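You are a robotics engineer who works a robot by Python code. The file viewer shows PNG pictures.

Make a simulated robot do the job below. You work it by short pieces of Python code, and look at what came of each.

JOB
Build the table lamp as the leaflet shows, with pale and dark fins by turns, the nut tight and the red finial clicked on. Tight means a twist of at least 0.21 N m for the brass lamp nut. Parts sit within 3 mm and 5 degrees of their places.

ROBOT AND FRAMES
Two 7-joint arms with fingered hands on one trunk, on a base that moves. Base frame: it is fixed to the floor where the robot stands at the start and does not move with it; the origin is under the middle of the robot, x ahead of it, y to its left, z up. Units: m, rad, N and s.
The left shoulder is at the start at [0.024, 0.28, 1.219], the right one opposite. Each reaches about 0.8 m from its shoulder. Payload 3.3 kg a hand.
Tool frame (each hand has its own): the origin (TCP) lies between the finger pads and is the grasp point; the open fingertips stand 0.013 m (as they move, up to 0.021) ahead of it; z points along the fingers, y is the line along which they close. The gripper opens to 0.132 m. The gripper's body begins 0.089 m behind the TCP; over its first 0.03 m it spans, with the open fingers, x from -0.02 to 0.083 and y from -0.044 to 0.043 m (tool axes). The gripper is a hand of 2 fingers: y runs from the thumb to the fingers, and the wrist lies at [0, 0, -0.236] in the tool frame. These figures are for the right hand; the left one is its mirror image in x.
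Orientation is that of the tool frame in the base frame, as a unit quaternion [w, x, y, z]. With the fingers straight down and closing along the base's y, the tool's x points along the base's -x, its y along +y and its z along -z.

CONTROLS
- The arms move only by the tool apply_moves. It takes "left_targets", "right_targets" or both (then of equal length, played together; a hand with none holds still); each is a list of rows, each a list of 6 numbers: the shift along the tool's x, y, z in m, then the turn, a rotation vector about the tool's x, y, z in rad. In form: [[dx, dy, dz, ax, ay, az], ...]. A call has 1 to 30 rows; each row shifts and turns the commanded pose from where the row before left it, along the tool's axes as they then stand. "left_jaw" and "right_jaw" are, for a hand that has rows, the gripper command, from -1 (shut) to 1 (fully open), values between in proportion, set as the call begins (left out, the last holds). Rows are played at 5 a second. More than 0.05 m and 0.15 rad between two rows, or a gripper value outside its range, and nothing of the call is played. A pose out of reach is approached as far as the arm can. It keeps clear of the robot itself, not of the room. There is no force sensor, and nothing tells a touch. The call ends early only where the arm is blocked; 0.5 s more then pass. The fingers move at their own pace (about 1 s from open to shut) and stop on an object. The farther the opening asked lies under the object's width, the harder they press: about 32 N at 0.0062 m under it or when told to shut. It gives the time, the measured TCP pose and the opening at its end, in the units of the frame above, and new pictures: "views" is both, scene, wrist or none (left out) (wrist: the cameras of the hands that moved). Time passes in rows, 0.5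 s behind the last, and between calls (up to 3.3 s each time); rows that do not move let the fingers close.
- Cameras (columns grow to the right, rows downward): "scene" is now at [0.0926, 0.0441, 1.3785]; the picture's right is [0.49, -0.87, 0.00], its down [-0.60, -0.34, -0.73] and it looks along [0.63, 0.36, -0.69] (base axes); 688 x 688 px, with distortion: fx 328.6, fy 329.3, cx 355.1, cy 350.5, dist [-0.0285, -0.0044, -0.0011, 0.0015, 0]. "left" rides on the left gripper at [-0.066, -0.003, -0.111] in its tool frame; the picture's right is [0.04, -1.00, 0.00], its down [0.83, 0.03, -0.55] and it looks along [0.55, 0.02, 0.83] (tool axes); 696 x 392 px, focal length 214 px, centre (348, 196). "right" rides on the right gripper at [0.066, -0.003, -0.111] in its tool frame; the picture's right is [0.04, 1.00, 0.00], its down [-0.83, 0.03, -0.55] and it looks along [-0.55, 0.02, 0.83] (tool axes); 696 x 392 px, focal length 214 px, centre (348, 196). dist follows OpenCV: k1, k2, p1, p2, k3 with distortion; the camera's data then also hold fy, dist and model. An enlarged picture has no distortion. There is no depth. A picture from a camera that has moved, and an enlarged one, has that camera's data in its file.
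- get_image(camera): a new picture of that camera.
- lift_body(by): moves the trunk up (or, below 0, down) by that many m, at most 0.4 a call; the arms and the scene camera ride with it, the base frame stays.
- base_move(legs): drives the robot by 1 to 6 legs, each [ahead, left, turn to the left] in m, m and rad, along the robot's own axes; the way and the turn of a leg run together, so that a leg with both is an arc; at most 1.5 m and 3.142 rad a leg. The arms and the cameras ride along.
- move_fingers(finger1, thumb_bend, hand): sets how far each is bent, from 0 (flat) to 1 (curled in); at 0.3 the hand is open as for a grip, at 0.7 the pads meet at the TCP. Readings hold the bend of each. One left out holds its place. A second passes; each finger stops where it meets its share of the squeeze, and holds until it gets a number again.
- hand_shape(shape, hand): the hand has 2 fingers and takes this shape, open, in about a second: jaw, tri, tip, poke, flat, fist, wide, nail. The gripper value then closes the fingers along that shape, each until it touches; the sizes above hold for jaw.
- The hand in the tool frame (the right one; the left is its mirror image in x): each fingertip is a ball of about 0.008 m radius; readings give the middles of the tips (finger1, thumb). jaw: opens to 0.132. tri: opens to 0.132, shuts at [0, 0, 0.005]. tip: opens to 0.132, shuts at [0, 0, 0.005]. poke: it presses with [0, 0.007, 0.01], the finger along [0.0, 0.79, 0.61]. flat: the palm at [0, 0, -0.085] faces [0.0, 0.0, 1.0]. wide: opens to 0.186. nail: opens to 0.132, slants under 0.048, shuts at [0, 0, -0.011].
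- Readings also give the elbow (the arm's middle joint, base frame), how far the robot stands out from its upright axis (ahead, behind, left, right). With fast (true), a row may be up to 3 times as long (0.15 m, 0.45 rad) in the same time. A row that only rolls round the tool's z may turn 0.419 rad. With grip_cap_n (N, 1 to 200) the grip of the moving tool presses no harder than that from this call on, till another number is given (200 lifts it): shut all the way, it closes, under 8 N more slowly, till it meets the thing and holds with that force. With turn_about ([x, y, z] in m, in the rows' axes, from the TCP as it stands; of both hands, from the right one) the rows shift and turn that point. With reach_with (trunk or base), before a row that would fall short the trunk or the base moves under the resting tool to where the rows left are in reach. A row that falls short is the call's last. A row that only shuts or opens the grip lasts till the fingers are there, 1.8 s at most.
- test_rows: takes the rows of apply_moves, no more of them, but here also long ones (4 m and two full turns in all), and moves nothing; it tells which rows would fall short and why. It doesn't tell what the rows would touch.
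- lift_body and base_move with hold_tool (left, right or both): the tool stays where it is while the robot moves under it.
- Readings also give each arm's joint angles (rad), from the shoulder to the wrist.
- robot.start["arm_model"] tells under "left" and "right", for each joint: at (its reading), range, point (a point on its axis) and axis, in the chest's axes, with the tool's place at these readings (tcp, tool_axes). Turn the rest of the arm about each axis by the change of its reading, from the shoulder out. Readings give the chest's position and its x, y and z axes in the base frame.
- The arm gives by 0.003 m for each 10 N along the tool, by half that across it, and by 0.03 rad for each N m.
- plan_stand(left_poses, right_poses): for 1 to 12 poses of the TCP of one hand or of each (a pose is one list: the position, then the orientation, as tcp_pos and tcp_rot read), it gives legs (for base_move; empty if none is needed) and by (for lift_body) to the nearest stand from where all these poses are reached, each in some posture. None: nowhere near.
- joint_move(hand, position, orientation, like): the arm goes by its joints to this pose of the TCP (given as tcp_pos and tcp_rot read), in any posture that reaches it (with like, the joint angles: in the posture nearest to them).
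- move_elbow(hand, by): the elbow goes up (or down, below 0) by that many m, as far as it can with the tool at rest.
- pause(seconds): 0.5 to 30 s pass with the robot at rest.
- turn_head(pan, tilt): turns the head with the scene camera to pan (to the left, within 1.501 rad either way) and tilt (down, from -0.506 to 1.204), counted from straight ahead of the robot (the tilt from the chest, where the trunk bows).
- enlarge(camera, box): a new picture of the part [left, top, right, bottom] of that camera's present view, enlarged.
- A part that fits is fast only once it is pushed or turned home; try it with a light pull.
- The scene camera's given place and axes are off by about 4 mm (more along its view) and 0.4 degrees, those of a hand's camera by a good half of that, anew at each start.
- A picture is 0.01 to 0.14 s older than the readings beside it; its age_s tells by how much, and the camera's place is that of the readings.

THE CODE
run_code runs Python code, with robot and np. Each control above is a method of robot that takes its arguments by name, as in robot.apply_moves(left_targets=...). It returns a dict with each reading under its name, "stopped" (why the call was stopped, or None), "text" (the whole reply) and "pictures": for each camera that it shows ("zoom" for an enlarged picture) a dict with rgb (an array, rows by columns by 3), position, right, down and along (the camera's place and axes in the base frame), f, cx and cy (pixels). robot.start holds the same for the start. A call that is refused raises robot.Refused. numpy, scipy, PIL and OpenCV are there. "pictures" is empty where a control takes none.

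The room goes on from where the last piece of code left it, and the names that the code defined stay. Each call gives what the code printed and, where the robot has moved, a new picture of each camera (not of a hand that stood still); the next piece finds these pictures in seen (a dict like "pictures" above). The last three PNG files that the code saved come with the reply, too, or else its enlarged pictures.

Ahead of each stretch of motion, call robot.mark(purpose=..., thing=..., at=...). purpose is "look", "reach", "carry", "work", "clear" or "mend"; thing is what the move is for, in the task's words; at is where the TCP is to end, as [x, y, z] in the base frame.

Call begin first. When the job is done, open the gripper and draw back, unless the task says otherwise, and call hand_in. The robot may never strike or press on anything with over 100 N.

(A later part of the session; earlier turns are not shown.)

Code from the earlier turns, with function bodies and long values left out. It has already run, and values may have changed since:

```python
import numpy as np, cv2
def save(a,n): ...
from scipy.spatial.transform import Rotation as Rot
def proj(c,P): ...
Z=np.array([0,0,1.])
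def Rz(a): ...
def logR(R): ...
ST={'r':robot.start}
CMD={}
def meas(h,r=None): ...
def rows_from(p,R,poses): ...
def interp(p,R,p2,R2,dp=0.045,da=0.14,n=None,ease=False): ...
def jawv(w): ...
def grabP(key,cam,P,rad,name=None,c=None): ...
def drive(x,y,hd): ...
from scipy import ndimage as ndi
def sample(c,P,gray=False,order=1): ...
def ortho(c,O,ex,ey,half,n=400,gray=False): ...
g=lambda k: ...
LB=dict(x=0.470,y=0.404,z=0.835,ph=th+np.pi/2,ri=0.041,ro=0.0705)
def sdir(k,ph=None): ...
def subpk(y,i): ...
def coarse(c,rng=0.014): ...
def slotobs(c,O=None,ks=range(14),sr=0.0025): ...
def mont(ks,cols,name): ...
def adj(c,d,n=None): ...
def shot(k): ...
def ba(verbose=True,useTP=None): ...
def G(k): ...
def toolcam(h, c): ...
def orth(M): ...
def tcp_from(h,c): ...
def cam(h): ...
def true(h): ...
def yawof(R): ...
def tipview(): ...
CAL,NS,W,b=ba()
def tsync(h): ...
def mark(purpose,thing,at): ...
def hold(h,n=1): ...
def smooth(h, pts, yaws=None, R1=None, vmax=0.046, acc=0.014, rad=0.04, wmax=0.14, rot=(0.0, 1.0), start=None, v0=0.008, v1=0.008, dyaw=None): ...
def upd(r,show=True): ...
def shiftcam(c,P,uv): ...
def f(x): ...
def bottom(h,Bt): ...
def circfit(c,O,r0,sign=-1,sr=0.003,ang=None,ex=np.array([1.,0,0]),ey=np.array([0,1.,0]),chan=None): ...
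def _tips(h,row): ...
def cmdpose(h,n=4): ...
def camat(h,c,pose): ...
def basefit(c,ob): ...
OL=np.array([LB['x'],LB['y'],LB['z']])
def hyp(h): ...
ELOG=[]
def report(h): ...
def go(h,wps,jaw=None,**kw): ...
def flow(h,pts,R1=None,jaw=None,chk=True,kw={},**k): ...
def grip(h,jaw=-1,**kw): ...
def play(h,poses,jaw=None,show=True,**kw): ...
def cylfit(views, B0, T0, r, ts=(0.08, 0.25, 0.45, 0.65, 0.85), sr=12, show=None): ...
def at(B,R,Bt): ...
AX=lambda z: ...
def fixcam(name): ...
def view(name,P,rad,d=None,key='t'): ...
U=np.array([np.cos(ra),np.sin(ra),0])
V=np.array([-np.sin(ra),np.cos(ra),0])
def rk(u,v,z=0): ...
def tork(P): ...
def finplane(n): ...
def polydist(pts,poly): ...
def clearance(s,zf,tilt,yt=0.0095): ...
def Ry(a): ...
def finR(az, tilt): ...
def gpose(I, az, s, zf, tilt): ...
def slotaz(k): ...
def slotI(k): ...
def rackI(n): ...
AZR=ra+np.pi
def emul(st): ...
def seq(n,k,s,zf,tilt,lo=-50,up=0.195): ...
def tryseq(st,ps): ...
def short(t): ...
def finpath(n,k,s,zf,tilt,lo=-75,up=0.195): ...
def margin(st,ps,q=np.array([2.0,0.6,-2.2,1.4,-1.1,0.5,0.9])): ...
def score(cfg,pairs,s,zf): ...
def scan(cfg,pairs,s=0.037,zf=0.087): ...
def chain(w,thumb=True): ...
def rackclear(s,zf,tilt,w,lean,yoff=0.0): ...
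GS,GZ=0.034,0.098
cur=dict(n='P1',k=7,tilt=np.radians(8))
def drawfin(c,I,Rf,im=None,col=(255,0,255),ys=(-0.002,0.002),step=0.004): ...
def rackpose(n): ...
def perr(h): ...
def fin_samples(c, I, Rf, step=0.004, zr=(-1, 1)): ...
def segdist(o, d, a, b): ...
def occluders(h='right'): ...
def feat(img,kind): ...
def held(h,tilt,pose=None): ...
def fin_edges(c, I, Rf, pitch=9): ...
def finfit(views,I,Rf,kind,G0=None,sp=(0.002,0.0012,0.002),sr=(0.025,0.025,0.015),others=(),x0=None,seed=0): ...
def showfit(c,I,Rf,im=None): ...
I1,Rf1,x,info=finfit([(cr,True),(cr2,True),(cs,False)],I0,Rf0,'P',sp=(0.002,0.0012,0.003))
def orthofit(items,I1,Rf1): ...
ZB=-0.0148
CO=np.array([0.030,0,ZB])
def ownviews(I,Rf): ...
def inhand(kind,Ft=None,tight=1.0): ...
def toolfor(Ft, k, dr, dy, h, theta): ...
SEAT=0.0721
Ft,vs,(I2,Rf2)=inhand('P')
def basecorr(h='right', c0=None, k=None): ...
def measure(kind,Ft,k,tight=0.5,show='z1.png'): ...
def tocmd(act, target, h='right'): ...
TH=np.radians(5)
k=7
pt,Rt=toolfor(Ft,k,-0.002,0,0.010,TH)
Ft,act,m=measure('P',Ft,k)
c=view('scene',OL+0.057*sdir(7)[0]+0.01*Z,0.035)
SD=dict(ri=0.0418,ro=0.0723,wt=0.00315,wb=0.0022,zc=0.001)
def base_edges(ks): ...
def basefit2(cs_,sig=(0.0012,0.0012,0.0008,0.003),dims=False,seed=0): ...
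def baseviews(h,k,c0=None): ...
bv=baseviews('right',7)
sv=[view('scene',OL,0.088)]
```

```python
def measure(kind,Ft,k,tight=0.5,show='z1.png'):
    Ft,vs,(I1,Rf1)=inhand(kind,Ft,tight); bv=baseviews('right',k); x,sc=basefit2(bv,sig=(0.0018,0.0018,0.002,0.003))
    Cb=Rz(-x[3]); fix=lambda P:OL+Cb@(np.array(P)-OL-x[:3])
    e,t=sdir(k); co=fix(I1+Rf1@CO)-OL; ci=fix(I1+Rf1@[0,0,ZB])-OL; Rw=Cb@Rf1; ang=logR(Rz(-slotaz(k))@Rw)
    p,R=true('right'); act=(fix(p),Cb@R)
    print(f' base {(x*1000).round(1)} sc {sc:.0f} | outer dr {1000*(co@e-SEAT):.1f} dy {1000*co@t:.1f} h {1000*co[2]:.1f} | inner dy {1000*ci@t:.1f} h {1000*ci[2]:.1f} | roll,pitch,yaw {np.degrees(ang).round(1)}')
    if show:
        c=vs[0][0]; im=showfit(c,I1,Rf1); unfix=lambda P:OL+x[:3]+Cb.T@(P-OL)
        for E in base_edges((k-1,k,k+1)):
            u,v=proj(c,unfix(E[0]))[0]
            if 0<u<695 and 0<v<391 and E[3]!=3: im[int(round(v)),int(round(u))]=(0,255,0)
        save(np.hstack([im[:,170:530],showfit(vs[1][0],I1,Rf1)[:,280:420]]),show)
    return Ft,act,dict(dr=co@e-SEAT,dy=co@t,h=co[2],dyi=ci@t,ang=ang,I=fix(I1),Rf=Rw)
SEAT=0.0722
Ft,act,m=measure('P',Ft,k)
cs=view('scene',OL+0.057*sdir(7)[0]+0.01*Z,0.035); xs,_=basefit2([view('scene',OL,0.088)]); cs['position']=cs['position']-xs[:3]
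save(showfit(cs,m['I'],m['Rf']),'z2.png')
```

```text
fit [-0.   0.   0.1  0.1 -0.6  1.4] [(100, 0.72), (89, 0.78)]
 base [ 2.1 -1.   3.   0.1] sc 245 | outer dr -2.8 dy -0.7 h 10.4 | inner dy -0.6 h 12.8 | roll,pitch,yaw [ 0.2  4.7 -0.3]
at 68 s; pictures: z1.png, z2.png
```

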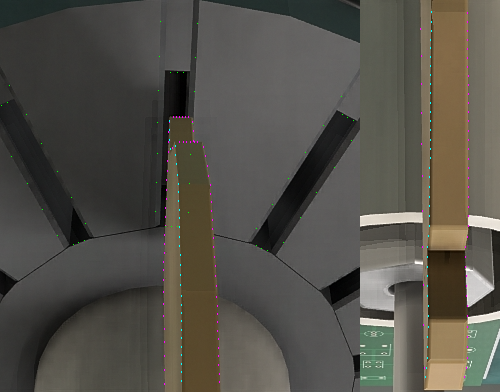

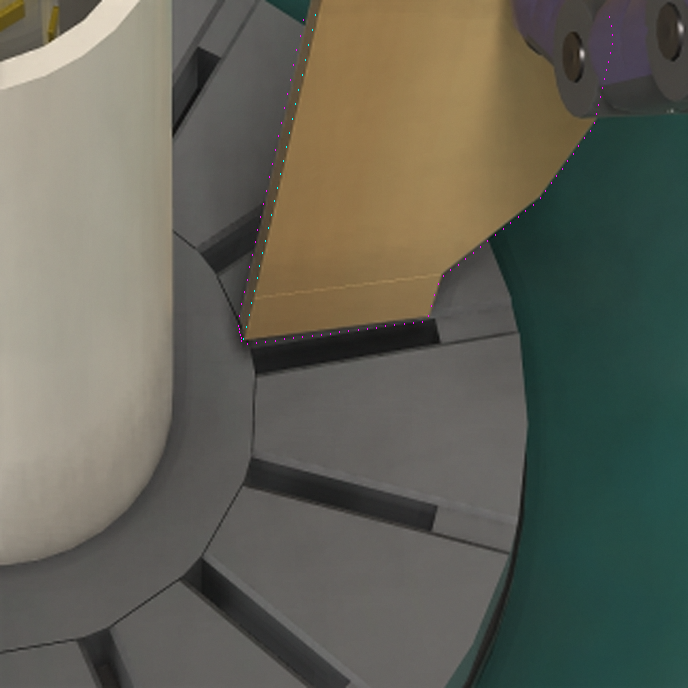

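```python
def aim(Ft,act,k,dr,dy,h,theta): return tocmd(act,toolfor(Ft,k,dr,dy,h,theta))
def entry(Ft,act,k,TH,h=0.0012):
    a=aim(Ft,act,k,-0.0018,0,h,TH); play('right',interp(*CMD['right'],*a,n=2),show='right'); report('right')
def insert(Ft,act,k,TH,last=-0.0155):
    ps=[aim(Ft,act,k,*w) for w in((-0.0012,0,-0.0005,TH),(0.0001,0,-0.002,TH),(0.0007,0,-0.0037,0.8*TH),(0.0004,0,-0.006,0.4*TH),(0.0001,0,-0.009,0.1*TH),(0,0,-0.0125,0),(0,0,last,0))]
    play('right',ps,show='right'); report('right')
entry(Ft,act,k,TH)
Ft,act,m=measure('P',Ft,k)
if abs(m['dy'])<0.0012 and abs(m['dr']+0.0018)<0.0015:
    insert(Ft,act,k,TH)
    Ft2,act,m=measure('P',Ft,k,1.0)
    cs=view('scene',OL+0.057*sdir(7)[0]+0.01*Z,0.035); cs['position']=cs['position']-xs[:3]; save(showfit(cs,m['I'],m['Rf']),'z2.png')
```

```text
t 68.5 r [0.4971 0.3239 0.942 ] w 0.0012 q [ 1.62  0.84 -2.15  2.17 -0.83 -0.26 -0.02]
 cmd [0.4968 0.3245 0.9416] yaw 104.6 cam-cmd [ 0.9 -0.3  1.1  3.8 -2.4  1.3] read-cmd [ 0.3 -0.6  0.4] tips [[7.2, 5.6], [-7.3, 3.3]]
 fit [ 0.1 -0.  -0.  -0.3  0.3 -1.6] [(100, 0.74), (89, 0.8)]
 base [ 0.8 -1.1  2.6  1.1] sc 214 | outer dr -0.9 dy 0.0 h 0.5 | inner dy -0.1 h 3.2 | roll,pitch,yaw [0.2 5.1 0.2]
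t 70.2 r [0.4947 0.3336 0.9277] w 0.0012 q [ 1.61  0.68 -2.17  2.1  -0.87 -0.26  0.09]
 cmd [0.4947 0.3336 0.9264] yaw 104.3 cam-cmd [ 0.1 -0.7  0.3  5.8 -1.7 -2.7] read-cmd [-0.  -0.   1.3] tips [[7.2, 5.6], [-7.3, 3.3]]
 fit [0.2 0.  0.2 3.5 4.2 1.4] [(67, 0.76), (89, 0.8)]
 base [ 0.8 -1.7  2.2 -0.3] sc 204 | outer dr -0.9 dy -0.3 h -15.6 | inner dy -0.3 h -15.4 | roll,pitch,yaw [ 0.2  0.4 -0.1]
at 70 s; pictures: scene, right, z1.png, z2.png
```

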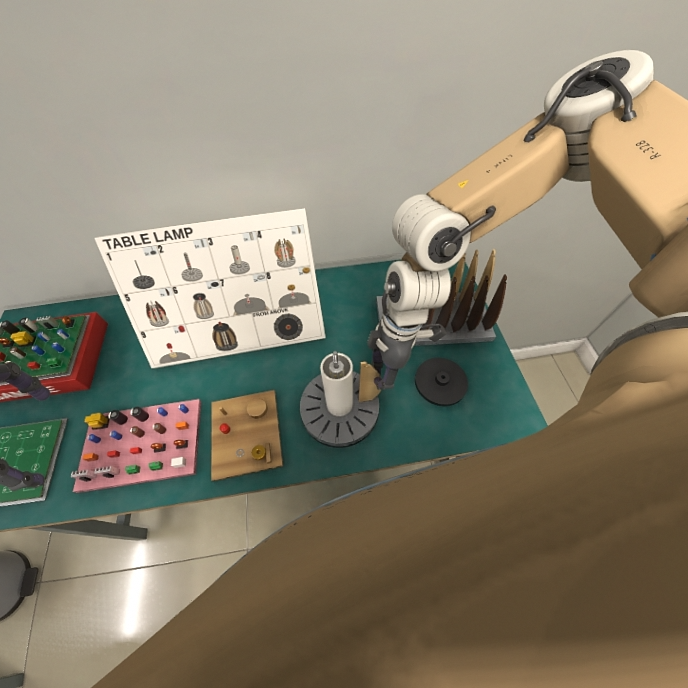

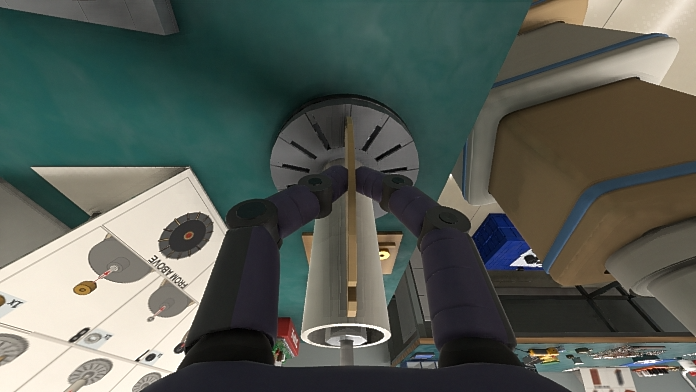

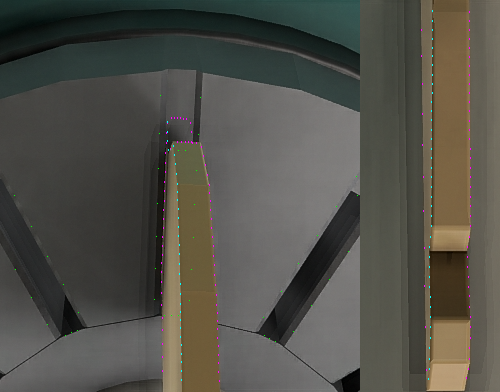

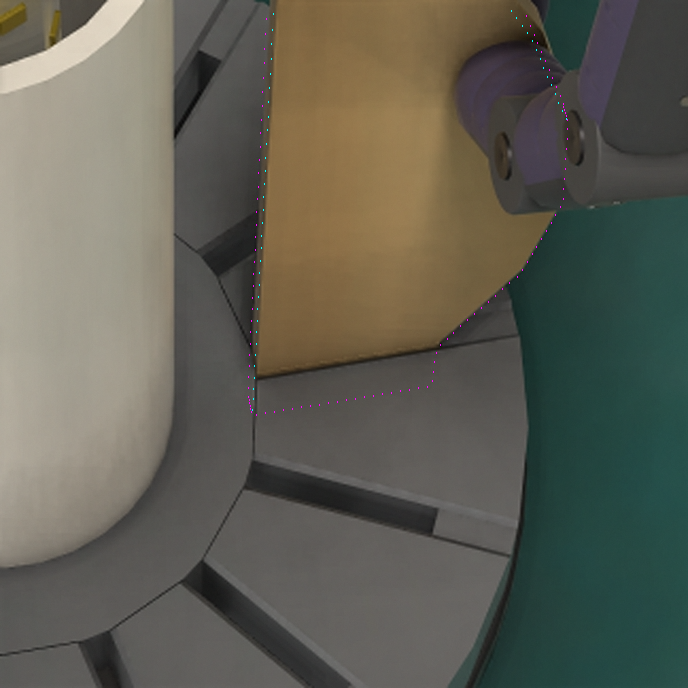

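```python
def dyaw_for(k):
    return (slotaz(k)-AZR-np.radians(-45))%(2*np.pi)+np.radians(-45)
def nomFt(tilt):
    I,Rf=held('right',tilt,(np.zeros(3),np.eye(3))); return I+Rf@[0,0,0.002],Rf
def vias(a,b,z):
    # way from a to b that keeps the tool 8 cm from the rod, round the far side
    d=(b-a)[:2]; s=np.clip((OL-a)[:2]@d/(d@d),0,1); r=np.linalg.norm((a-OL)[:2]+s*d)
    if r>0.066: return []
    aa=np.arctan2(*(a-OL)[1::-1]); ab=np.arctan2(*(b-OL)[1::-1]); da=(ab-aa)%(2*np.pi)
    if da>np.radians(185): da-=2*np.pi
    n=1 if abs(da)<np.radians(140) else 2
    return [np.array([OL[0]+0.098*np.cos(x),OL[1]+0.098*np.sin(x),z]) for x in ab-np.sign(da)*np.radians(42)*np.arange(n,0,-1)]
def carrypath(n,k,Ft,TH,start,out=0.0,tohover=True):
    p,R=start; i=int(n[1]); pu=p+0.205*Z+V*0.025*max(0,i-3); ph,Rh=toolfor(Ft,k,-0.002,0,0.010,TH); top=ph.copy(); top[2]=pu[2]; top+=out*sdir(k)[0]
    pts=[p+0.04*Z,pu]+vias(pu,top,pu[2])+[top]+([ph] if tohover else [])
    P=np.array([p]+pts); S=np.r_[0,np.cumsum(np.linalg.norm(np.diff(P,axis=0),axis=1))]; dy=dyaw_for(k)+((yawof(Rh)-yawof(R)-dyaw_for(k)+np.pi)%(2*np.pi)-np.pi)
    iend=-2 if tohover else -1
    return smooth('right',pts,R1=Rh,start=start,rot=((S[2]+0.0)/S[-1],min(1,S[iend]/S[-1])),dyaw=dy,rad=0.035,v0=0.006,v1=0.006,wmax=0.3 if abs(dy)>2 else 0.14,vmax=0.055 if abs(dy)>2 else 0.046,acc=0.018)
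def returnpath(k,n,tilt,start,dy0):
    p,R=start; e=sdir(k)[0]; p0,R0=gpose(rackI(n),AZR,GS,GZ,tilt); a=p+0.012*e+0.05*Z; b=a.copy(); b[2]=1.055; c=p0+0.125*Z-0.008*U
    pts=[a,b]+[v for v in vias(c,b,1.055)[::-1]]+[c,p0+0.036*Z]
    P=np.array([p]+pts); S=np.r_[0,np.cumsum(np.linalg.norm(np.diff(P,axis=0),axis=1))]; dy=-dy0+((yawof(R0)-yawof(R)+dy0+np.pi)%(2*np.pi)-np.pi)
    return smooth('right',pts,R1=R0,start=start,rot=((S[2]-0.01)/S[-1],(S[-2]-0.02)/S[-1]),dyaw=dy,rad=0.03,v0=0.008,v1=0.008,wmax=0.3 if abs(dy)>2 else 0.14,vmax=0.055 if abs(dy)>2 else 0.046,acc=0.018),(p0,R0)
def sub(ps,n): return [ps[int(round(i))] for i in np.linspace(0,len(ps)-1,min(n,len(ps)))]
def tst(ps):
    t=robot.test_rows(right_targets=rows_from(*CMD['right'],ps))['text']; return 'ok' if 'every row is in reach' in t else short(t)
def plan(kprev,n,k,opts,out=0.0):
    for tl,T_ in opts:
        rp,g0=returnpath(kprev,n,np.radians(tl),CMD['right'],dyaw_for(kprev)); Ft=nomFt(np.radians(tl)); cp=carrypath(n,k,Ft,np.radians(T_),g0,out)
        r=tst(sub(rp,11)+[g0]+sub(cp,16)+[toolfor(Ft,k,0.002,0,-0.004,np.radians(T_+0.7)),toolfor(Ft,k,0,0,-0.017,0)]); print(n,k,(tl,T_),len(rp),len(cp),r)
        if r=='ok': return tl,T_
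for n,k_ in(('P2',1),('P3',13),('P4',11),('P5',9),('P6',5),('P7',3),('D1',0),('D2',12),('D3',2),('D4',10),('D5',8),('D6',6),('D7',4)):
    plan(7,n,k_,[(8,5),(6,4),(3,4),(0,4)],0.0 if n[0]=='P' else 0.012)
```

```text
P2 1 (8, 5) 19 27 r24 the robot's body 0.007 0.105
P2 1 (6, 4) 19 27 ok
P3 13 (8, 5) 19 24 r29 the robot's body 0.013 0.017
P3 13 (6, 4) 19 24 ok
P4 11 (8, 5) 19 21 ok
P5 9 (8, 5) 19 18 ok
P6 5 (8, 5) 19 19 r23 joint 3, 4 (1 is at the shoul 0.031 0.07
P6 5 (6, 4) 19 19 r24 joint 3, 4 (1 is at the shoul 0.042 0.087
P6 5 (3, 4) 19 19 ok
P7 3 (8, 5) 19 21 r22 joint 3, 4 (1 is at the shoul 0.007 0.017
P7 3 (6, 4) 19 21 ok
D1 0 (8, 5) 19 26 r29 the robot's body 0.015 0.017
D1 0 (6, 4) 20 26 ok
D2 12 (8, 5) 19 23 ok
D3 2 (8, 5) 19 19 r22 joint 4, 7 (1 is at the shoul 0.029 0.035
D3 2 (6, 4) 19 19 r22 joint 4, 7 (1 is at the shoul 0.027 0.035
D3 2 (3, 4) 20 19 r22 joint 7 0.015 0.017
D3 2 (0, 4) 20 19 r22 joint 7 0.004 0.0
D4 10 (8, 5) 19 20 ok
D5 8 (8, 5) 19 17 ok
D6 6 (8, 5) 19 20 r23 joint 4 0.043 0.192
D6 6 (6, 4) 19 20 r23 joint 3, 4 (1 is at the shoul 0.008 0.035
D6 6 (3, 4) 19 20 ok
D7 4 (8, 5) 19 19 r21 joint 3, 4 (1 is at the shoul 0.022 0.035
D7 4 (6, 4) 19 19 r22 joint 3, 4 (1 is at the shoul 0.021 0.035
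D7 4 (3, 4) 19 19 ok
at 70 s; pictures: scene
```

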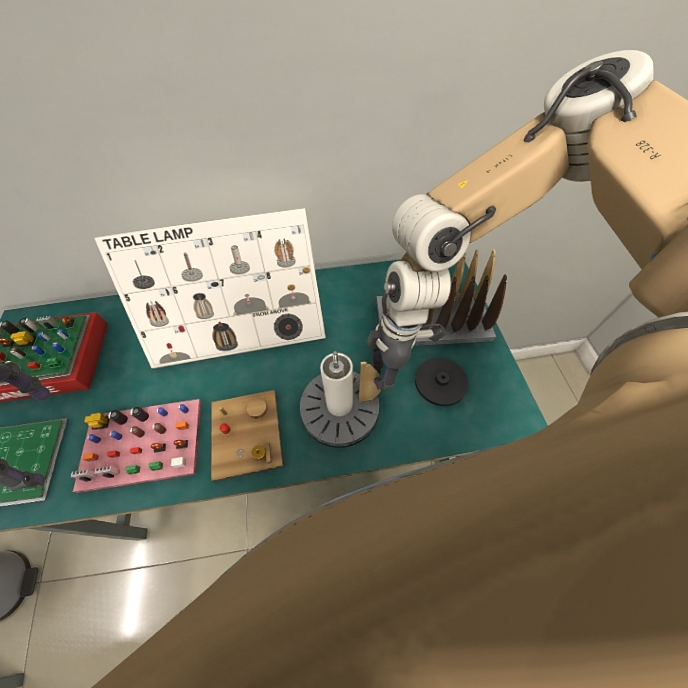

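```python
def fplay(ps,jaw=None):
    rows=rows_from(*CMD['right'],ps); fast=max(np.linalg.norm(r[3:]) for r in rows)>0.148 or max(np.linalg.norm(r[:3]) for r in rows)>0.0495
    t=robot.test_rows(right_targets=rows_from(*CMD['right'],sub(ps,30)))['text']
    if 'every row is in reach' not in t: print(t); raise RuntimeError('reach')
    play('right',ps,jaw=jaw,show='right',**({'fast':True} if fast else {})); report('right')
NAME=dict(P='pale fin',D='dark fin')
def release(w=0.016):
    mark('clear',NAME[cur['n'][0]],CMD['right'][0]+0.12*Z); grip('right',jawv(w))
def fetch(n,k,tl,T_,w=0.016):
    kprev=cur['k']; cur.update(n=n,k=k,tilt=np.radians(tl),TH=np.radians(T_))
    rp,(p0,R0)=returnpath(kprev,n,cur['tilt'],CMD['right'],dyaw_for(kprev)); mark('reach',NAME[n[0]],p0)
    fplay(rp,jaw=jawv(w) if abs(ST['r']['right_gripper_width']-w)>0.003 else None)
    t=np.array(ST['r']['right_fingertips']); assert abs(t[0,1]+t[1,1]+0.001)<0.004 and t[0,1]-t[1,1]>0.028,t
    ym=(t[0,1]+t[1,1])/2+0.0005
    flow('right',[p0-perr('right')-0.5*ym*R0[:,1]],R1=R0,chk=False,vmax=0.015)
    e=CMD['right'][0]+perr('right')-p0; print(' at fin, off',(e*1000).round(1)); assert np.abs(e).max()<0.003
    grip('right',-1,grip_cap_n=15); cur['g0']=CMD['right']
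def look(names=('scene',)):
    c=view('scene',AX(0.92),0.13); return c
release(); fetch('P2',1,6,4)
c=view('scene',AX(0.9),0.11); save(cv2.resize(c['rgb'],(460,460),interpolation=cv2.INTER_AREA),'z1.png')
```

```text
t 71.2 r [0.4948 0.3337 0.9278] w 0.0173 q [ 1.61  0.68 -2.17  2.1  -0.87 -0.26  0.09]
 cmd [0.4947 0.3336 0.9264] yaw 104.3 cam-cmd [ 0.2 -0.7  0.4  5.9 -1.7 -3. ] read-cmd [0.1 0.1 1.4] tips [[15.6, 4.7], [-17.5, 3.9]]
t 75.4 r [0.7484 0.2733 0.9575] w 0.0177 q [ 1.67  0.7  -2.17  1.22 -1.03  0.16  1.05]
 cmd [0.7477 0.2731 0.9585] yaw 8.3 cam-cmd [ 2.2  0.8 -1.   2.   1.2 -1. ] read-cmd [ 0.7  0.2 -1. ] tips [[15.6, 4.7], [-17.5, 3.9]]
t 76.5 r [0.7473 0.2737 0.9232] w 0.0177 q [ 1.58  0.67 -2.16  1.16 -0.96  0.14  1.03]
 cmd [0.7459 0.2727 0.9235] yaw 8.3 cam-cmd [ 1.8  1.8 -0.9  3.  -0.4 -1.2] read-cmd [ 1.4  1.  -0.3] tips [[15.6, 4.7], [-17.5, 3.9]]
 at fin, off [-0.1  1.1  0.3]
t 78.0 r [0.7466 0.272  0.9232] w 0.0021 q [ 1.58  0.67 -2.16  1.16 -0.96  0.13  1.04]
 cmd [0.7459 0.2727 0.9235] yaw 8.3 cam-cmd [ 2.1  1.  -1.   3.5 -1.1 -0.1] read-cmd [ 0.7 -0.7 -0.3] tips [[6.8, 3.6], [-7.0, 3.9]]
at 78 s; pictures: scene, right, z1.png
```

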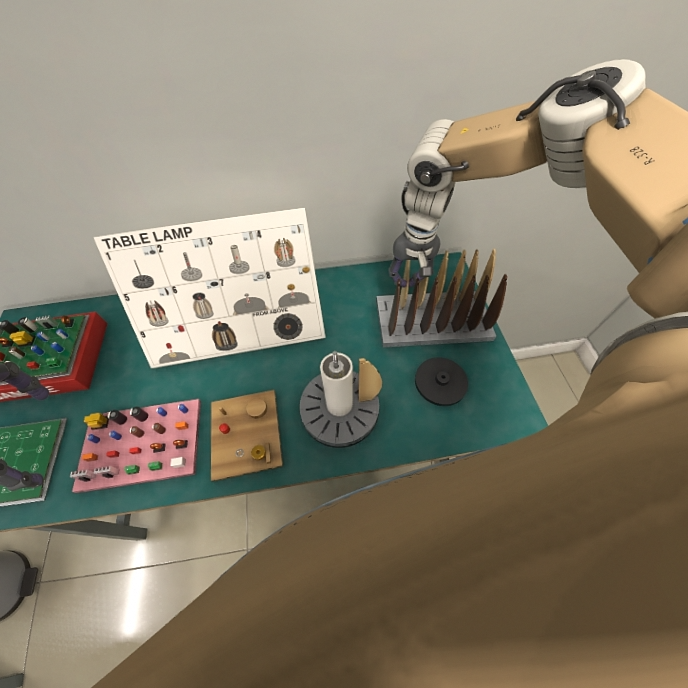

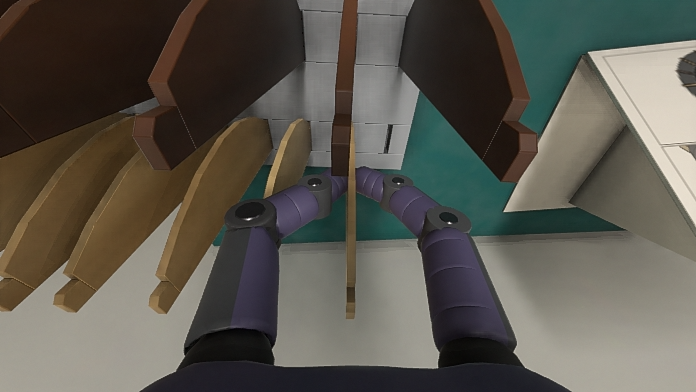

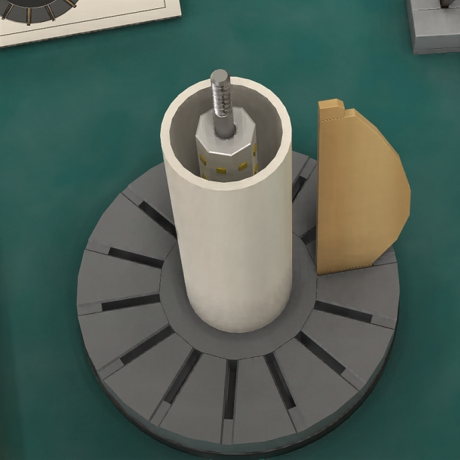

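```python
def carry(out=0.0):
    n,k=cur['n'],cur['k']; Ft=nomFt(cur['tilt']); mark('carry',NAME[n[0]],toolfor(Ft,k,0,0,ZB,0)[0])
    fplay(carrypath(n,k,Ft,cur['TH'],CMD['right'],out))
    Ft,act,m=measure(n[0],Ft,k,1.0); cur.update(Ft=Ft,act=act,m=m)
carry()
```

```text
t 84.5 r [0.4257 0.473  0.9513] w 0.0013 q [ 1.8  -0.28 -2.28  1.59 -0.96  0.24 -2.95]
 cmd [0.423  0.4722 0.9504] yaw -50.0 cam-cmd [ 1.8  1.   1.9  4.4  2.9 -1.3] read-cmd [2.7 0.8 0.9] tips [[6.8, 3.6], [-7.0, 3.9]]
 fit [  0.3  -0.6   1.1  23.3 -34.1  -4.2] [(102, 0.77), (90, 0.67)]
 base [-1.1  0.8  2.3  1.6] sc 230 | outer dr 1.1 dy -0.6 h 10.3 | inner dy -0.4 h 11.2 | roll,pitch,yaw [ 1.3  1.7 -0.5]
at 85 s; pictures: scene, right, z1.png
```

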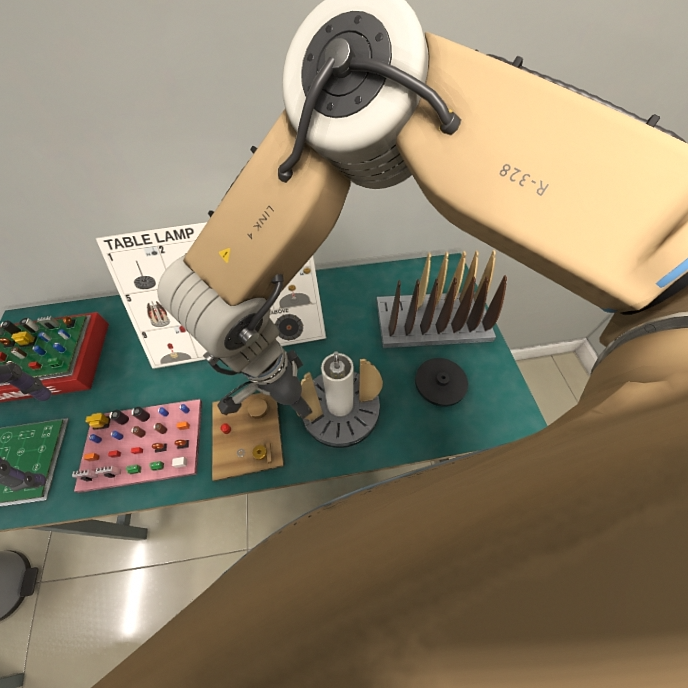

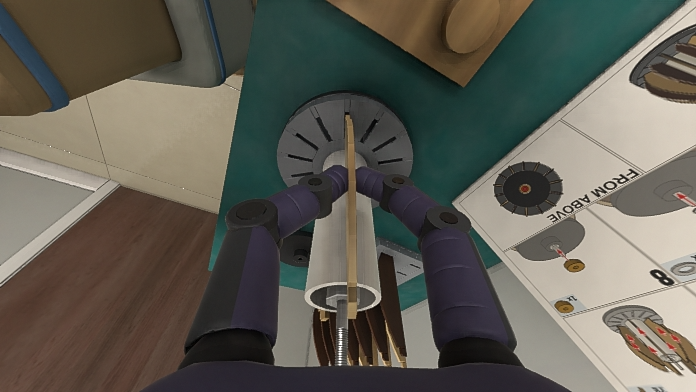

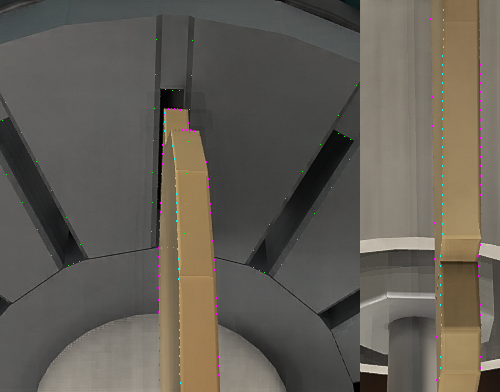

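```python
def place():
    n,k=cur['n'],cur['k']; Ft,act=cur['Ft'],cur['act']; TH=cur['TH']
    while True:
        r=tst([aim(Ft,act,k,*w) for w in((-0.0018,0,0.001,TH),(0.0015,0,-0.004,TH),(0,0,-0.009,0.1*TH),(0,0,-0.0165,0))])
        if r=='ok': break
        print('TH',np.degrees(TH),r); TH-=np.radians(0.7); assert TH>np.radians(2.2)
    for it in range(3):
        entry(Ft,act,k,TH,0.0015); Ft,act,m=measure(n[0],Ft,k); cur.update(Ft=Ft,act=act,m=m)
        if abs(m['dy'])<0.0013 and abs(m['dr']+0.0018)<0.0016: break
    else: raise RuntimeError('entry')
    insert(Ft,act,k,TH); Ft2,act,m=measure(n[0],Ft,k,1.0); cur.update(Ft=Ft2,act=act,m=m)
    assert m['h']<-0.0135 and abs(m['dr'])<0.002 and abs(m['dy'])<0.0012,'not seated'
place()
```

```text
TH 4.0 r1 the robot's body 0.008 0.035
t 85.3 r [0.4215 0.4719 0.9449] w 0.0013 q [ 1.77 -0.31 -2.26  1.58 -1.03  0.19 -2.94]
 cmd [0.4204 0.4703 0.9414] yaw -49.7 cam-cmd [ 2.4  2.   2.2  2.9 -1.5 -1.1] read-cmd [1.1 1.6 3.5] tips [[6.8, 3.6], [-7.0, 3.9]]
 fit [-0.  -0.   0.1  0.2 -2.1  0.2] [(98, 0.79), (89, 0.72)]
 base [-0.   1.   1.9  0.9] sc 225 | outer dr -1.2 dy -0.3 h 2.4 | inner dy -0.3 h 4.1 | roll,pitch,yaw [-0.1  3.4  0. ]
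t 87.0 r [0.4248 0.4662 0.9266] w 0.0013 q [ 1.69 -0.22 -2.22  1.6  -1.04  0.09 -3.  ]
 cmd [0.424 0.466 0.924] yaw -49.8 cam-cmd [ 0.7  0.7  1.9 -1.4  0.2  0.5] read-cmd [0.8 0.2 2.6] tips [[6.8, 3.6], [-7.0, 3.9]]
 fit [  0.   -0.   -0.1 -12.9   6.8   1.1] [(62, 0.86), (87, 0.63)]
 base [-1.   0.4  2.   0.1] sc 193 | outer dr -1.0 dy -0.0 h -15.9 | inner dy -0.1 h -15.6 | roll,pitch,yaw [-0.5  0.5  0.2]
at 87 s; pictures: scene, right, z1.png
```

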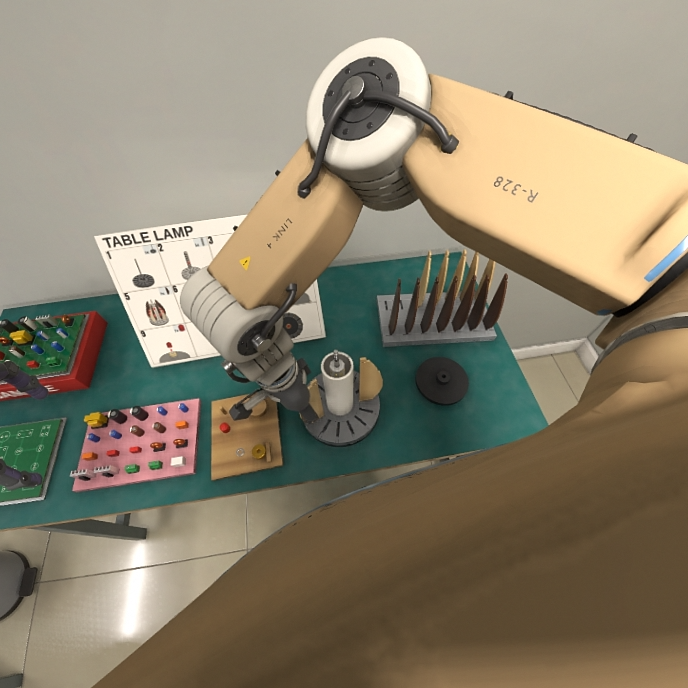

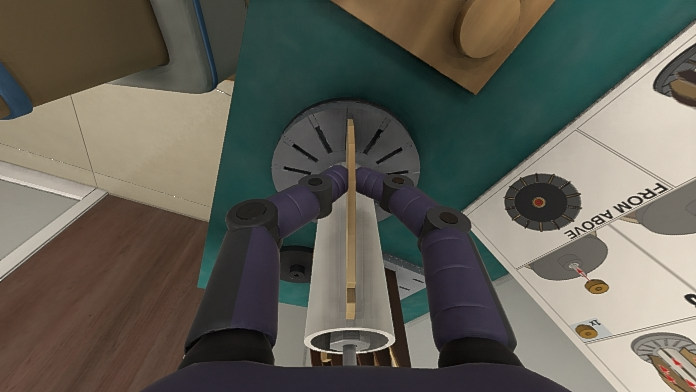

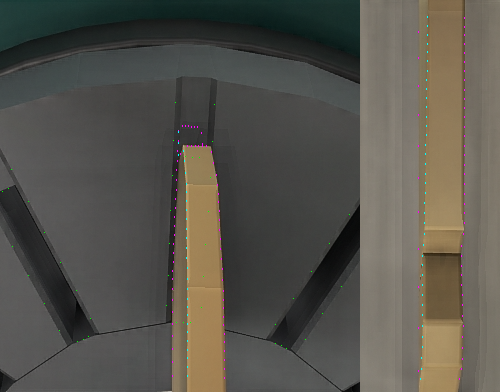

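```python
SEAT=0.0717
_inh=inhand
def inhand(kind,Ft=None,tight=1.0):
    pr=true('right'); I0,Rf0=(pr[0]+pr[1]@Ft[0],pr[1]@Ft[1]); vs,pr=ownviews(I0,Rf0)
    I1,Rf1,x,info=finfit(vs,I0,Rf0,kind,sp=np.array([0.0015,0.001,0.0015])*tight,sr=np.array([0.025,0.02,0.015])*tight)
    print(' fit',(x*1000).round(1),info); p,R=pr; cur['q']=info
    return (R.T@(I1-p),R.T@Rf1),vs,(I1,Rf1)
def nomFt(tilt):
    I,Rf=held('right',tilt,(np.zeros(3),np.eye(3))); Gp=np.array([GS,0,GZ]); R2=Rf@Rot.from_rotvec([0.012,-0.024,0]).as_matrix()
    return I+Rf@(Gp+[0,-0.0005,0.0027])-R2@Gp,R2
def report(h):
    pc,Rc=CMD[h]; p,R=true(h); pm,Rm=meas(h); e=np.r_[p-pc,logR(R@Rc.T)]; e2=np.r_[pm-pc,logR(Rm@Rc.T)]; ELOG.append((h,e,e2))
    print('   err',(e[:3]*1000).round(1),(e2[:3]*1000).round(1),'tips',(np.array(ST['r'][h+'_fingertips'])[:,1:]*1000).round(1).tolist())
    return e
def cycle(n,k,tl,T_,out=0.0):
    release(); fetch(n,k,tl,T_); carry(out); m=cur['m']
    assert cur['q'][0][1]>0.55 and abs(m['dy'])<0.006 and 0.005<m['h']<0.016,'check hover'
    place()
print(plan(1,'P3',13,[(6,4),(4,4),(2,4)]))
cycle('P3',13,4,4)
```

```text
P3 13 (6, 4) 25 24 ok
(6, 4)
t 88.0 r [0.4239 0.4658 0.9246] w 0.0183 q [ 1.69 -0.22 -2.22  1.6  -1.03  0.09 -3.  ]
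   err [0.9 1.4 2.2] [-0.1 -0.2  0.6] tips [[16.1, 5.4], [-17.2, 3.8]]
t 94.2 r [0.7558 0.2334 0.9598] w 0.0188 q [ 1.66  0.78 -2.13  1.18 -1.08  0.18  0.93]
   err [2.3 0.  1. ] [ 2.2 -0.1  1.3] tips [[16.1, 5.4], [-17.2, 3.8]]
t 95.2 r [0.751  0.2343 0.921 ] w 0.0188 q [ 1.56  0.76 -2.12  1.13 -1.    0.16  0.92]
   err [-0.  -0.1 -2.6] [-0.3  0.7 -0.4] tips [[16.1, 5.4], [-17.2, 3.8]]
 at fin, off [-2.4  0.2 -3. ]
Traceback (most recent call last):
  File "code76", line 21, in <module>
    cycle('P3',13,4,4)
    ~~~~~^^^^^^^^^^^^^
  File "code76", line 17, in cycle
    release(); fetch(n,k,tl,T_); carry(out); m=cur['m']
               ~~~~~^^^^^^^^^^^
  File "code73", line 17, in fetch
    e=CMD['right'][0]+perr('right')-p0; print(' at fin, off',(e*1000).round(1)); assert np.abs(e).max()<0.003
                                                                                        ^^^^^^^^^^^^^^^^^^^^^
AssertionError
at 95 s; pictures: scene, right
```

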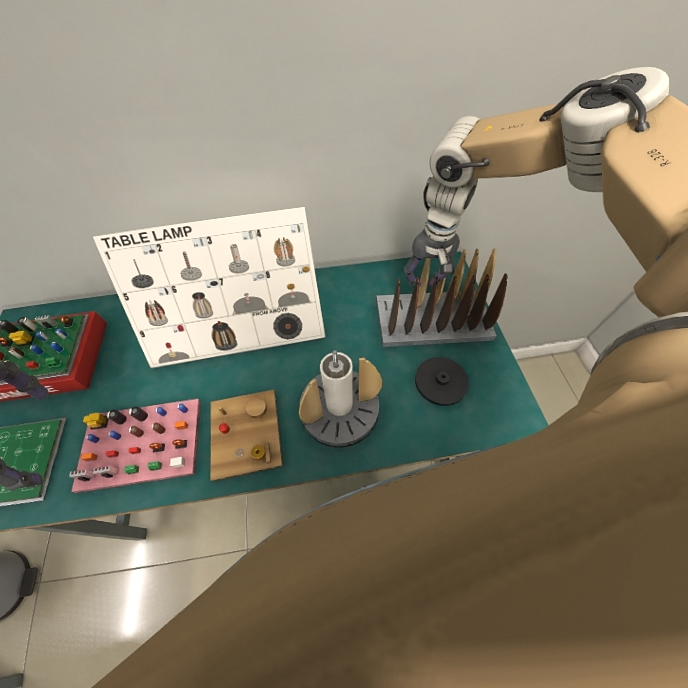

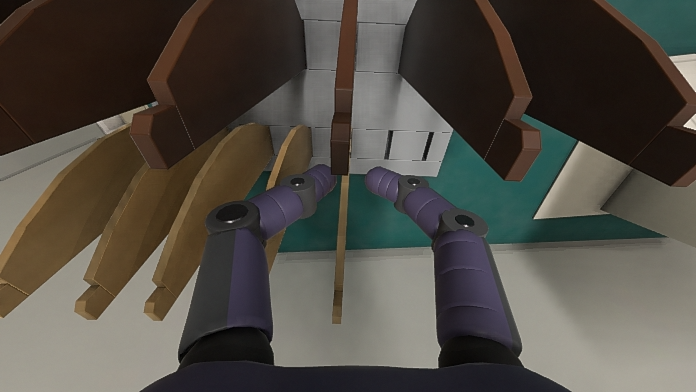

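```python
def closeon(p0,R0):
    e=CMD['right'][0]+perr('right')-p0; print(' at fin, off',(e*1000).round(1)); assert np.abs(e).max()<0.005
    if np.abs(e).max()>0.0018: play('right',[(CMD['right'][0]-0.7*e,R0)],show=False)
    grip('right',-1,grip_cap_n=15)
def fetch(n,k,tl,T_,w=0.016):
    kprev=cur['k']; cur.update(n=n,k=k,tilt=np.radians(tl),TH=np.radians(T_))
    rp,(p0,R0)=returnpath(kprev,n,cur['tilt'],CMD['right'],dyaw_for(kprev)); mark('reach',NAME[n[0]],p0)
    fplay(rp,jaw=jawv(w) if abs(ST['r']['right_gripper_width']-w)>0.004 else None)
    t=np.array(ST['r']['right_fingertips']); assert abs(t[0,1]+t[1,1]+0.001)<0.004 and t[0,1]-t[1,1]>0.028,t
    ym=(t[0,1]+t[1,1])/2+0.0005
    flow('right',[p0-0.6*perr('right')-0.5*ym*R0[:,1]],R1=R0,chk=False,vmax=0.015)
    closeon(p0,R0)
def rest(out=0.0):
    carry(out); m=cur['m']
    assert cur['q'][0][1]>0.55 and abs(m['dy'])<0.006 and 0.005<m['h']<0.016,'check hover'
    place()
def cycle(n,k,tl,T_,out=0.0): release(); fetch(n,k,tl,T_); rest(out)
closeon(*gpose(rackI('P3'),AZR,GS,GZ,cur['tilt'])); rest()
```

```text
at fin, off [-2.4  0.2 -3. ]
t 97.2 r [0.7543 0.2327 0.9227] w 0.0022 q [ 1.56  0.76 -2.12  1.12 -1.01  0.17  0.92]
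   err [ 1.7  0.1 -0.8] [ 1.3 -0.7 -0.8] tips [[6.7, 3.9], [-7.7, 4.2]]
t 103.1 r [0.4929 0.4886 0.9504] w 0.0025 q [ 1.7  -0.18 -2.28  1.2  -1.04  0.45 -2.49]
   err [ 0.7  0.4 -0.1] [ 0.9 -0.4  0.6] tips [[6.7, 3.9], [-7.7, 4.2]]
 fit [ 1.2  0.4 -0.6 17.8 -6.3 -4.3] [(98, 0.77), (94, 0.67)]
 base [-0.9  0.6  1.3 -0.5] sc 150 | outer dr 0.4 dy 1.2 h 7.8 | inner dy 1.4 h 9.6 | roll,pitch,yaw [ 1.2  3.4 -0.2]
t 104.0 r [0.4905 0.489  0.9454] w 0.0025 q [ 1.67 -0.2  -2.26  1.16 -1.1   0.43 -2.51]
   err [0.6 1.7 1.7] [-0.1  0.8  2.1] tips [[6.7, 3.9], [-7.7, 4.2]]
 fit [ 0.1  0.  -0.1  0.5  1.2 -0.6] [(96, 0.76), (88, 0.65)]
 base [-0.8  1.7  2.4 -0.6] sc 150 | outer dr -2.2 dy 0.2 h 2.1 | inner dy 0.4 h 4.4 | roll,pitch,yaw [ 0.   4.3 -0.3]
t 105.8 r [0.4904 0.4817 0.928 ] w 0.0025 q [ 1.65 -0.11 -2.23  1.32 -1.03  0.27 -2.45]
   err [1.4 0.1 0.4] [ 0.9 -0.2  1.7] tips [[6.7, 3.9], [-7.7, 4.2]]
 fit [ 0.3  0.   0.1  1.  -1.5 -0.2] [(66, 0.83), (88, 0.69)]
 base [ 0.1  0.8  1.3 -0.9] sc 126 | outer dr -0.5 dy 0.1 h -15.6 | inner dy 0.0 h -15.6 | roll,pitch,yaw [0.1 0.  0.2]
at 106 s; pictures: scene, right, z1.png
```

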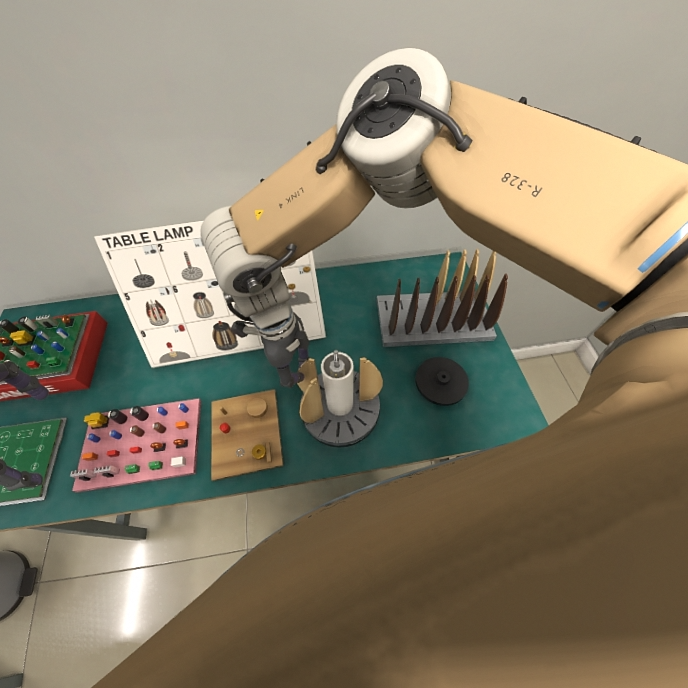

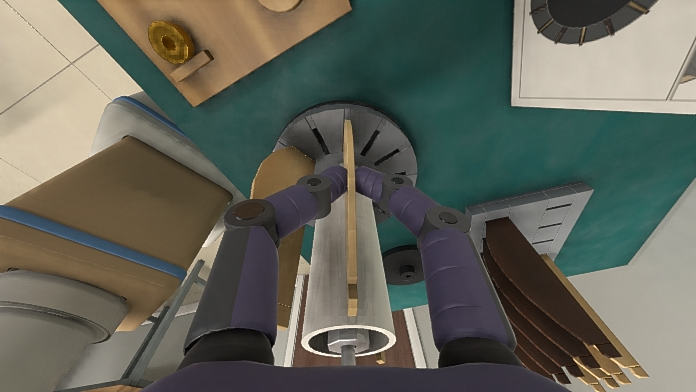

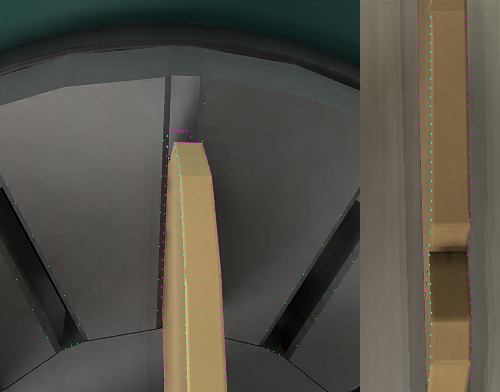

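```python
def nomFt(tilt):
    I,Rf=held('right',tilt,(np.zeros(3),np.eye(3))); Gp=np.array([GS,0,GZ]); R2=Rf@Rot.from_rotvec([0.022,-0.028,-0.003]).as_matrix()
    return I+Rf@(Gp+[0.0004,-0.0003,0.0025])-R2@Gp,R2
def auto(n,k,opts,out=0.0):
    o=plan(cur['k'],n,k,opts,out); assert o; cycle(n,k,*o,out)
auto('P4',11,[(7,5),(5,4),(3,4)])
```

```text
P4 11 (7, 5) 22 22 ok
t 106.7 r [0.4907 0.4814 0.9278] w 0.0172 q [ 1.65 -0.11 -2.23  1.32 -1.03  0.27 -2.45]
   err [ 1.6 -0.2  0.1] [ 1.2 -0.5  1.5] tips [[15.1, 5.6], [-15.7, 4.3]]
t 112.5 r [0.7599 0.1933 0.9581] w 0.0163 q [ 1.61  0.94 -2.01  1.27 -1.1   0.05  0.84]
   err [1.  0.8 0.1] [ 0.8 -0.6 -0.4] tips [[15.6, 4.7], [-15.7, 4.6]]
t 113.6 r [0.7572 0.1929 0.9217] w 0.0163 q [ 1.51  0.91 -2.01  1.21 -1.01  0.04  0.83]
   err [-1.2  0.8 -0.4] [-1.4 -0.6 -0.8] tips [[15.6, 4.7], [-15.7, 4.6]]
 at fin, off [-1.8 -0.  -0.5]
t 115.4 r [0.7599 0.1928 0.9231] w 0.0012 q [ 1.51  0.91 -2.01  1.2  -1.01  0.04  0.82]
   err [ 1.4  1.4 -0.6] [ 0.1 -0.7  0.3] tips [[8.6, 4.7], [-6.0, 4.4]]
t 120.9 r [0.5503 0.4475 0.9513] w 0.0012 q [ 1.61  0.03 -2.23  1.02 -1.12  0.57 -1.97]
   err [-0.2  1.6 -0.5] [-0.2  0.8  1.6] tips [[8.6, 4.7], [-6.0, 4.4]]
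 fit [ 1.4 -1.5  0.7  4.   5.2 -3.3] [(99, 0.69), (89, 0.84)]
 base [ 0.7  1.9  1.2 -2.2] sc 159 | outer dr -2.5 dy -1.0 h 9.0 | inner dy -0.8 h 11.9 | roll,pitch,yaw [ 0.1  5.5 -0.4]
t 121.5 r [0.5506 0.4471 0.9429] w 0.0012 q [ 1.59  0.03 -2.23  1.02 -1.1   0.55 -1.97]
   err [-0.5  0.1  0.3] [ 0.9 -0.6  0.6] tips [[8.6, 4.7], [-6.0, 4.4]]
 fit [ 0.   0.  -0.  -0.  -0.   0.2] [(98, 0.69), (89, 0.82)]
 base [-0.   1.1  2.  -1. ] sc 163 | outer dr -1.5 dy -0.4 h 1.6 | inner dy -0.4 h 4.1 | roll,pitch,yaw [0.3 4.9 0.1]
t 123.5 r [0.5399 0.4443 0.9275] w 0.0012 q [ 1.58  0.1  -2.17  1.21 -1.07  0.34 -1.85]
   err [-1.5 -0.3  1.4] [-2.1 -0.4  1.6] tips [[8.6, 4.7], [-6.0, 4.4]]
 fit [ 0.2 -0.  -0.   4.8  4.2 -0. ] [(65, 0.66), (87, 0.72)]
 base [-1.   1.   3.  -0.6] sc 141 | outer dr -0.4 dy -0.3 h -15.5 | inner dy -0.4 h -15.3 | roll,pitch,yaw [-0.   0.2  0.1]
at 123 s; pictures: scene, right, z1.png
```

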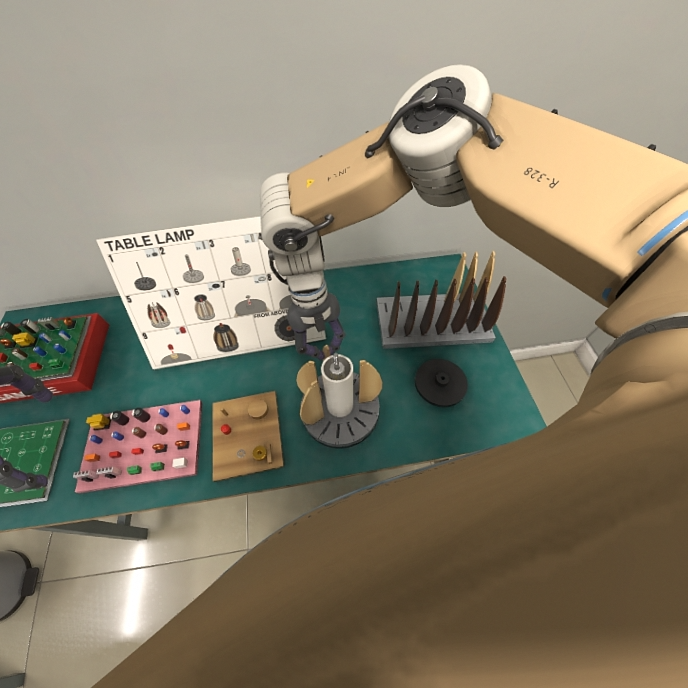

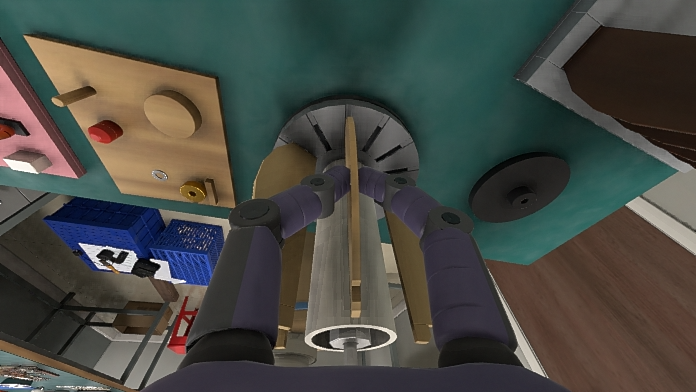

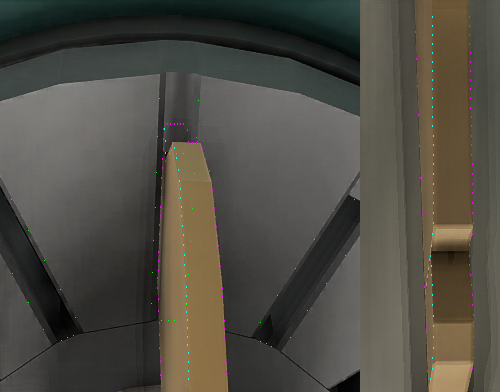

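```python
def closeon(p0,R0):
    e=CMD['right'][0]+perr('right')-p0; print(' at fin, off',(e*1000).round(1)); assert np.abs(e).max()<0.005
    if np.abs(e).max()>0.0027: play('right',[(CMD['right'][0]-0.6*e,R0)],show=False)
    grip('right',-1,grip_cap_n=15)
auto('P5',9,[(9,5),(7,5),(5,4)])
```

```text
P5 9 (9, 5) 18 19 ok
t 124.8 r [0.5399 0.4443 0.9277] w 0.0162 q [ 1.58  0.1  -2.17  1.21 -1.07  0.33 -1.85]
   err [-1.4 -0.3  1.6] [-2.1 -0.4  1.8] tips [[15.6, 5.3], [-16.7, 5.2]]
t 129.5 r [0.7658 0.155  0.9587] w 0.0158 q [ 1.59  1.05 -2.    1.31 -1.06  0.    0.76]
   err [ 1.5  1.5 -0.1] [1.1 0.7 0.3] tips [[15.6, 5.3], [-16.7, 5.2]]
t 130.6 r [0.7649 0.1539 0.9209] w 0.0158 q [ 1.5   1.03 -1.99  1.26 -0.98 -0.01  0.75]
   err [ 1.3  1.2 -0.6] [ 1.   0.3 -1.5] tips [[15.6, 5.3], [-16.7, 5.2]]
 at fin, off [ 0.4  0.2 -0.9]
t 131.7 r [0.7651 0.1547 0.9217] w 0.0008 q [ 1.5   1.03 -1.99  1.26 -0.98 -0.    0.75]
   err [ 2.4 -0.1 -0.7] [ 1.2  1.1 -0.7] tips [[6.3, 4.7], [-7.8, 3.9]]
t 136.0 r [0.5528 0.3749 0.9534] w 0.001 q [ 1.7   0.55 -2.18  1.61 -0.9   0.33 -1.02]
   err [0.5 0.5 1.8] [0.4 1.  3.7] tips [[6.3, 4.7], [-7.8, 3.9]]
 fit [ 1.3  0.2  1.6 -1.1  2.  -2.8] [(100, 0.77), (89, 0.75)]
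 base [ 2.4 -0.9  2.5 -0.4] sc 84 | outer dr -3.1 dy 0.1 h 10.9 | inner dy 0.2 h 13.6 | roll,pitch,yaw [-0.3  5.2 -0.1]
t 137.3 r [0.5528 0.3736 0.9427] w 0.001 q [ 1.68  0.55 -2.19  1.61 -0.88  0.3  -1.03]
   err [-0.1  1.1  2.4] [-0.2  0.8  2.4] tips [[6.3, 4.7], [-7.8, 3.9]]
 fit [-0.  -0.   0.1  0.4 -1.1 -0.7] [(97, 0.8), (89, 0.72)]
 base [ 1.1  1.1  3.2 -0.1] sc 82 | outer dr -0.6 dy -0.1 h 1.5 | inner dy -0.0 h 4.1 | roll,pitch,yaw [ 0.4  5.  -0.2]
t 139.0 r [0.5444 0.3775 0.9252] w 0.001 q [ 1.65  0.48 -2.19  1.64 -0.9   0.18 -0.95]
   err [-0.1  1.4  0.9] [-0.6 -0.   1.2] tips [[6.3, 4.7], [-7.8, 3.9]]
 fit [ 0.2 -0.   0.2  2.7  2.4  0.1] [(64, 0.78), (89, 0.84)]
 base [ 1.6  1.3  2.4 -0.5] sc 72 | outer dr -0.4 dy 0.1 h -16.1 | inner dy 0.1 h -16.1 | roll,pitch,yaw [0.2 0.  0.1]
at 139 s; pictures: scene, right, z1.png
```

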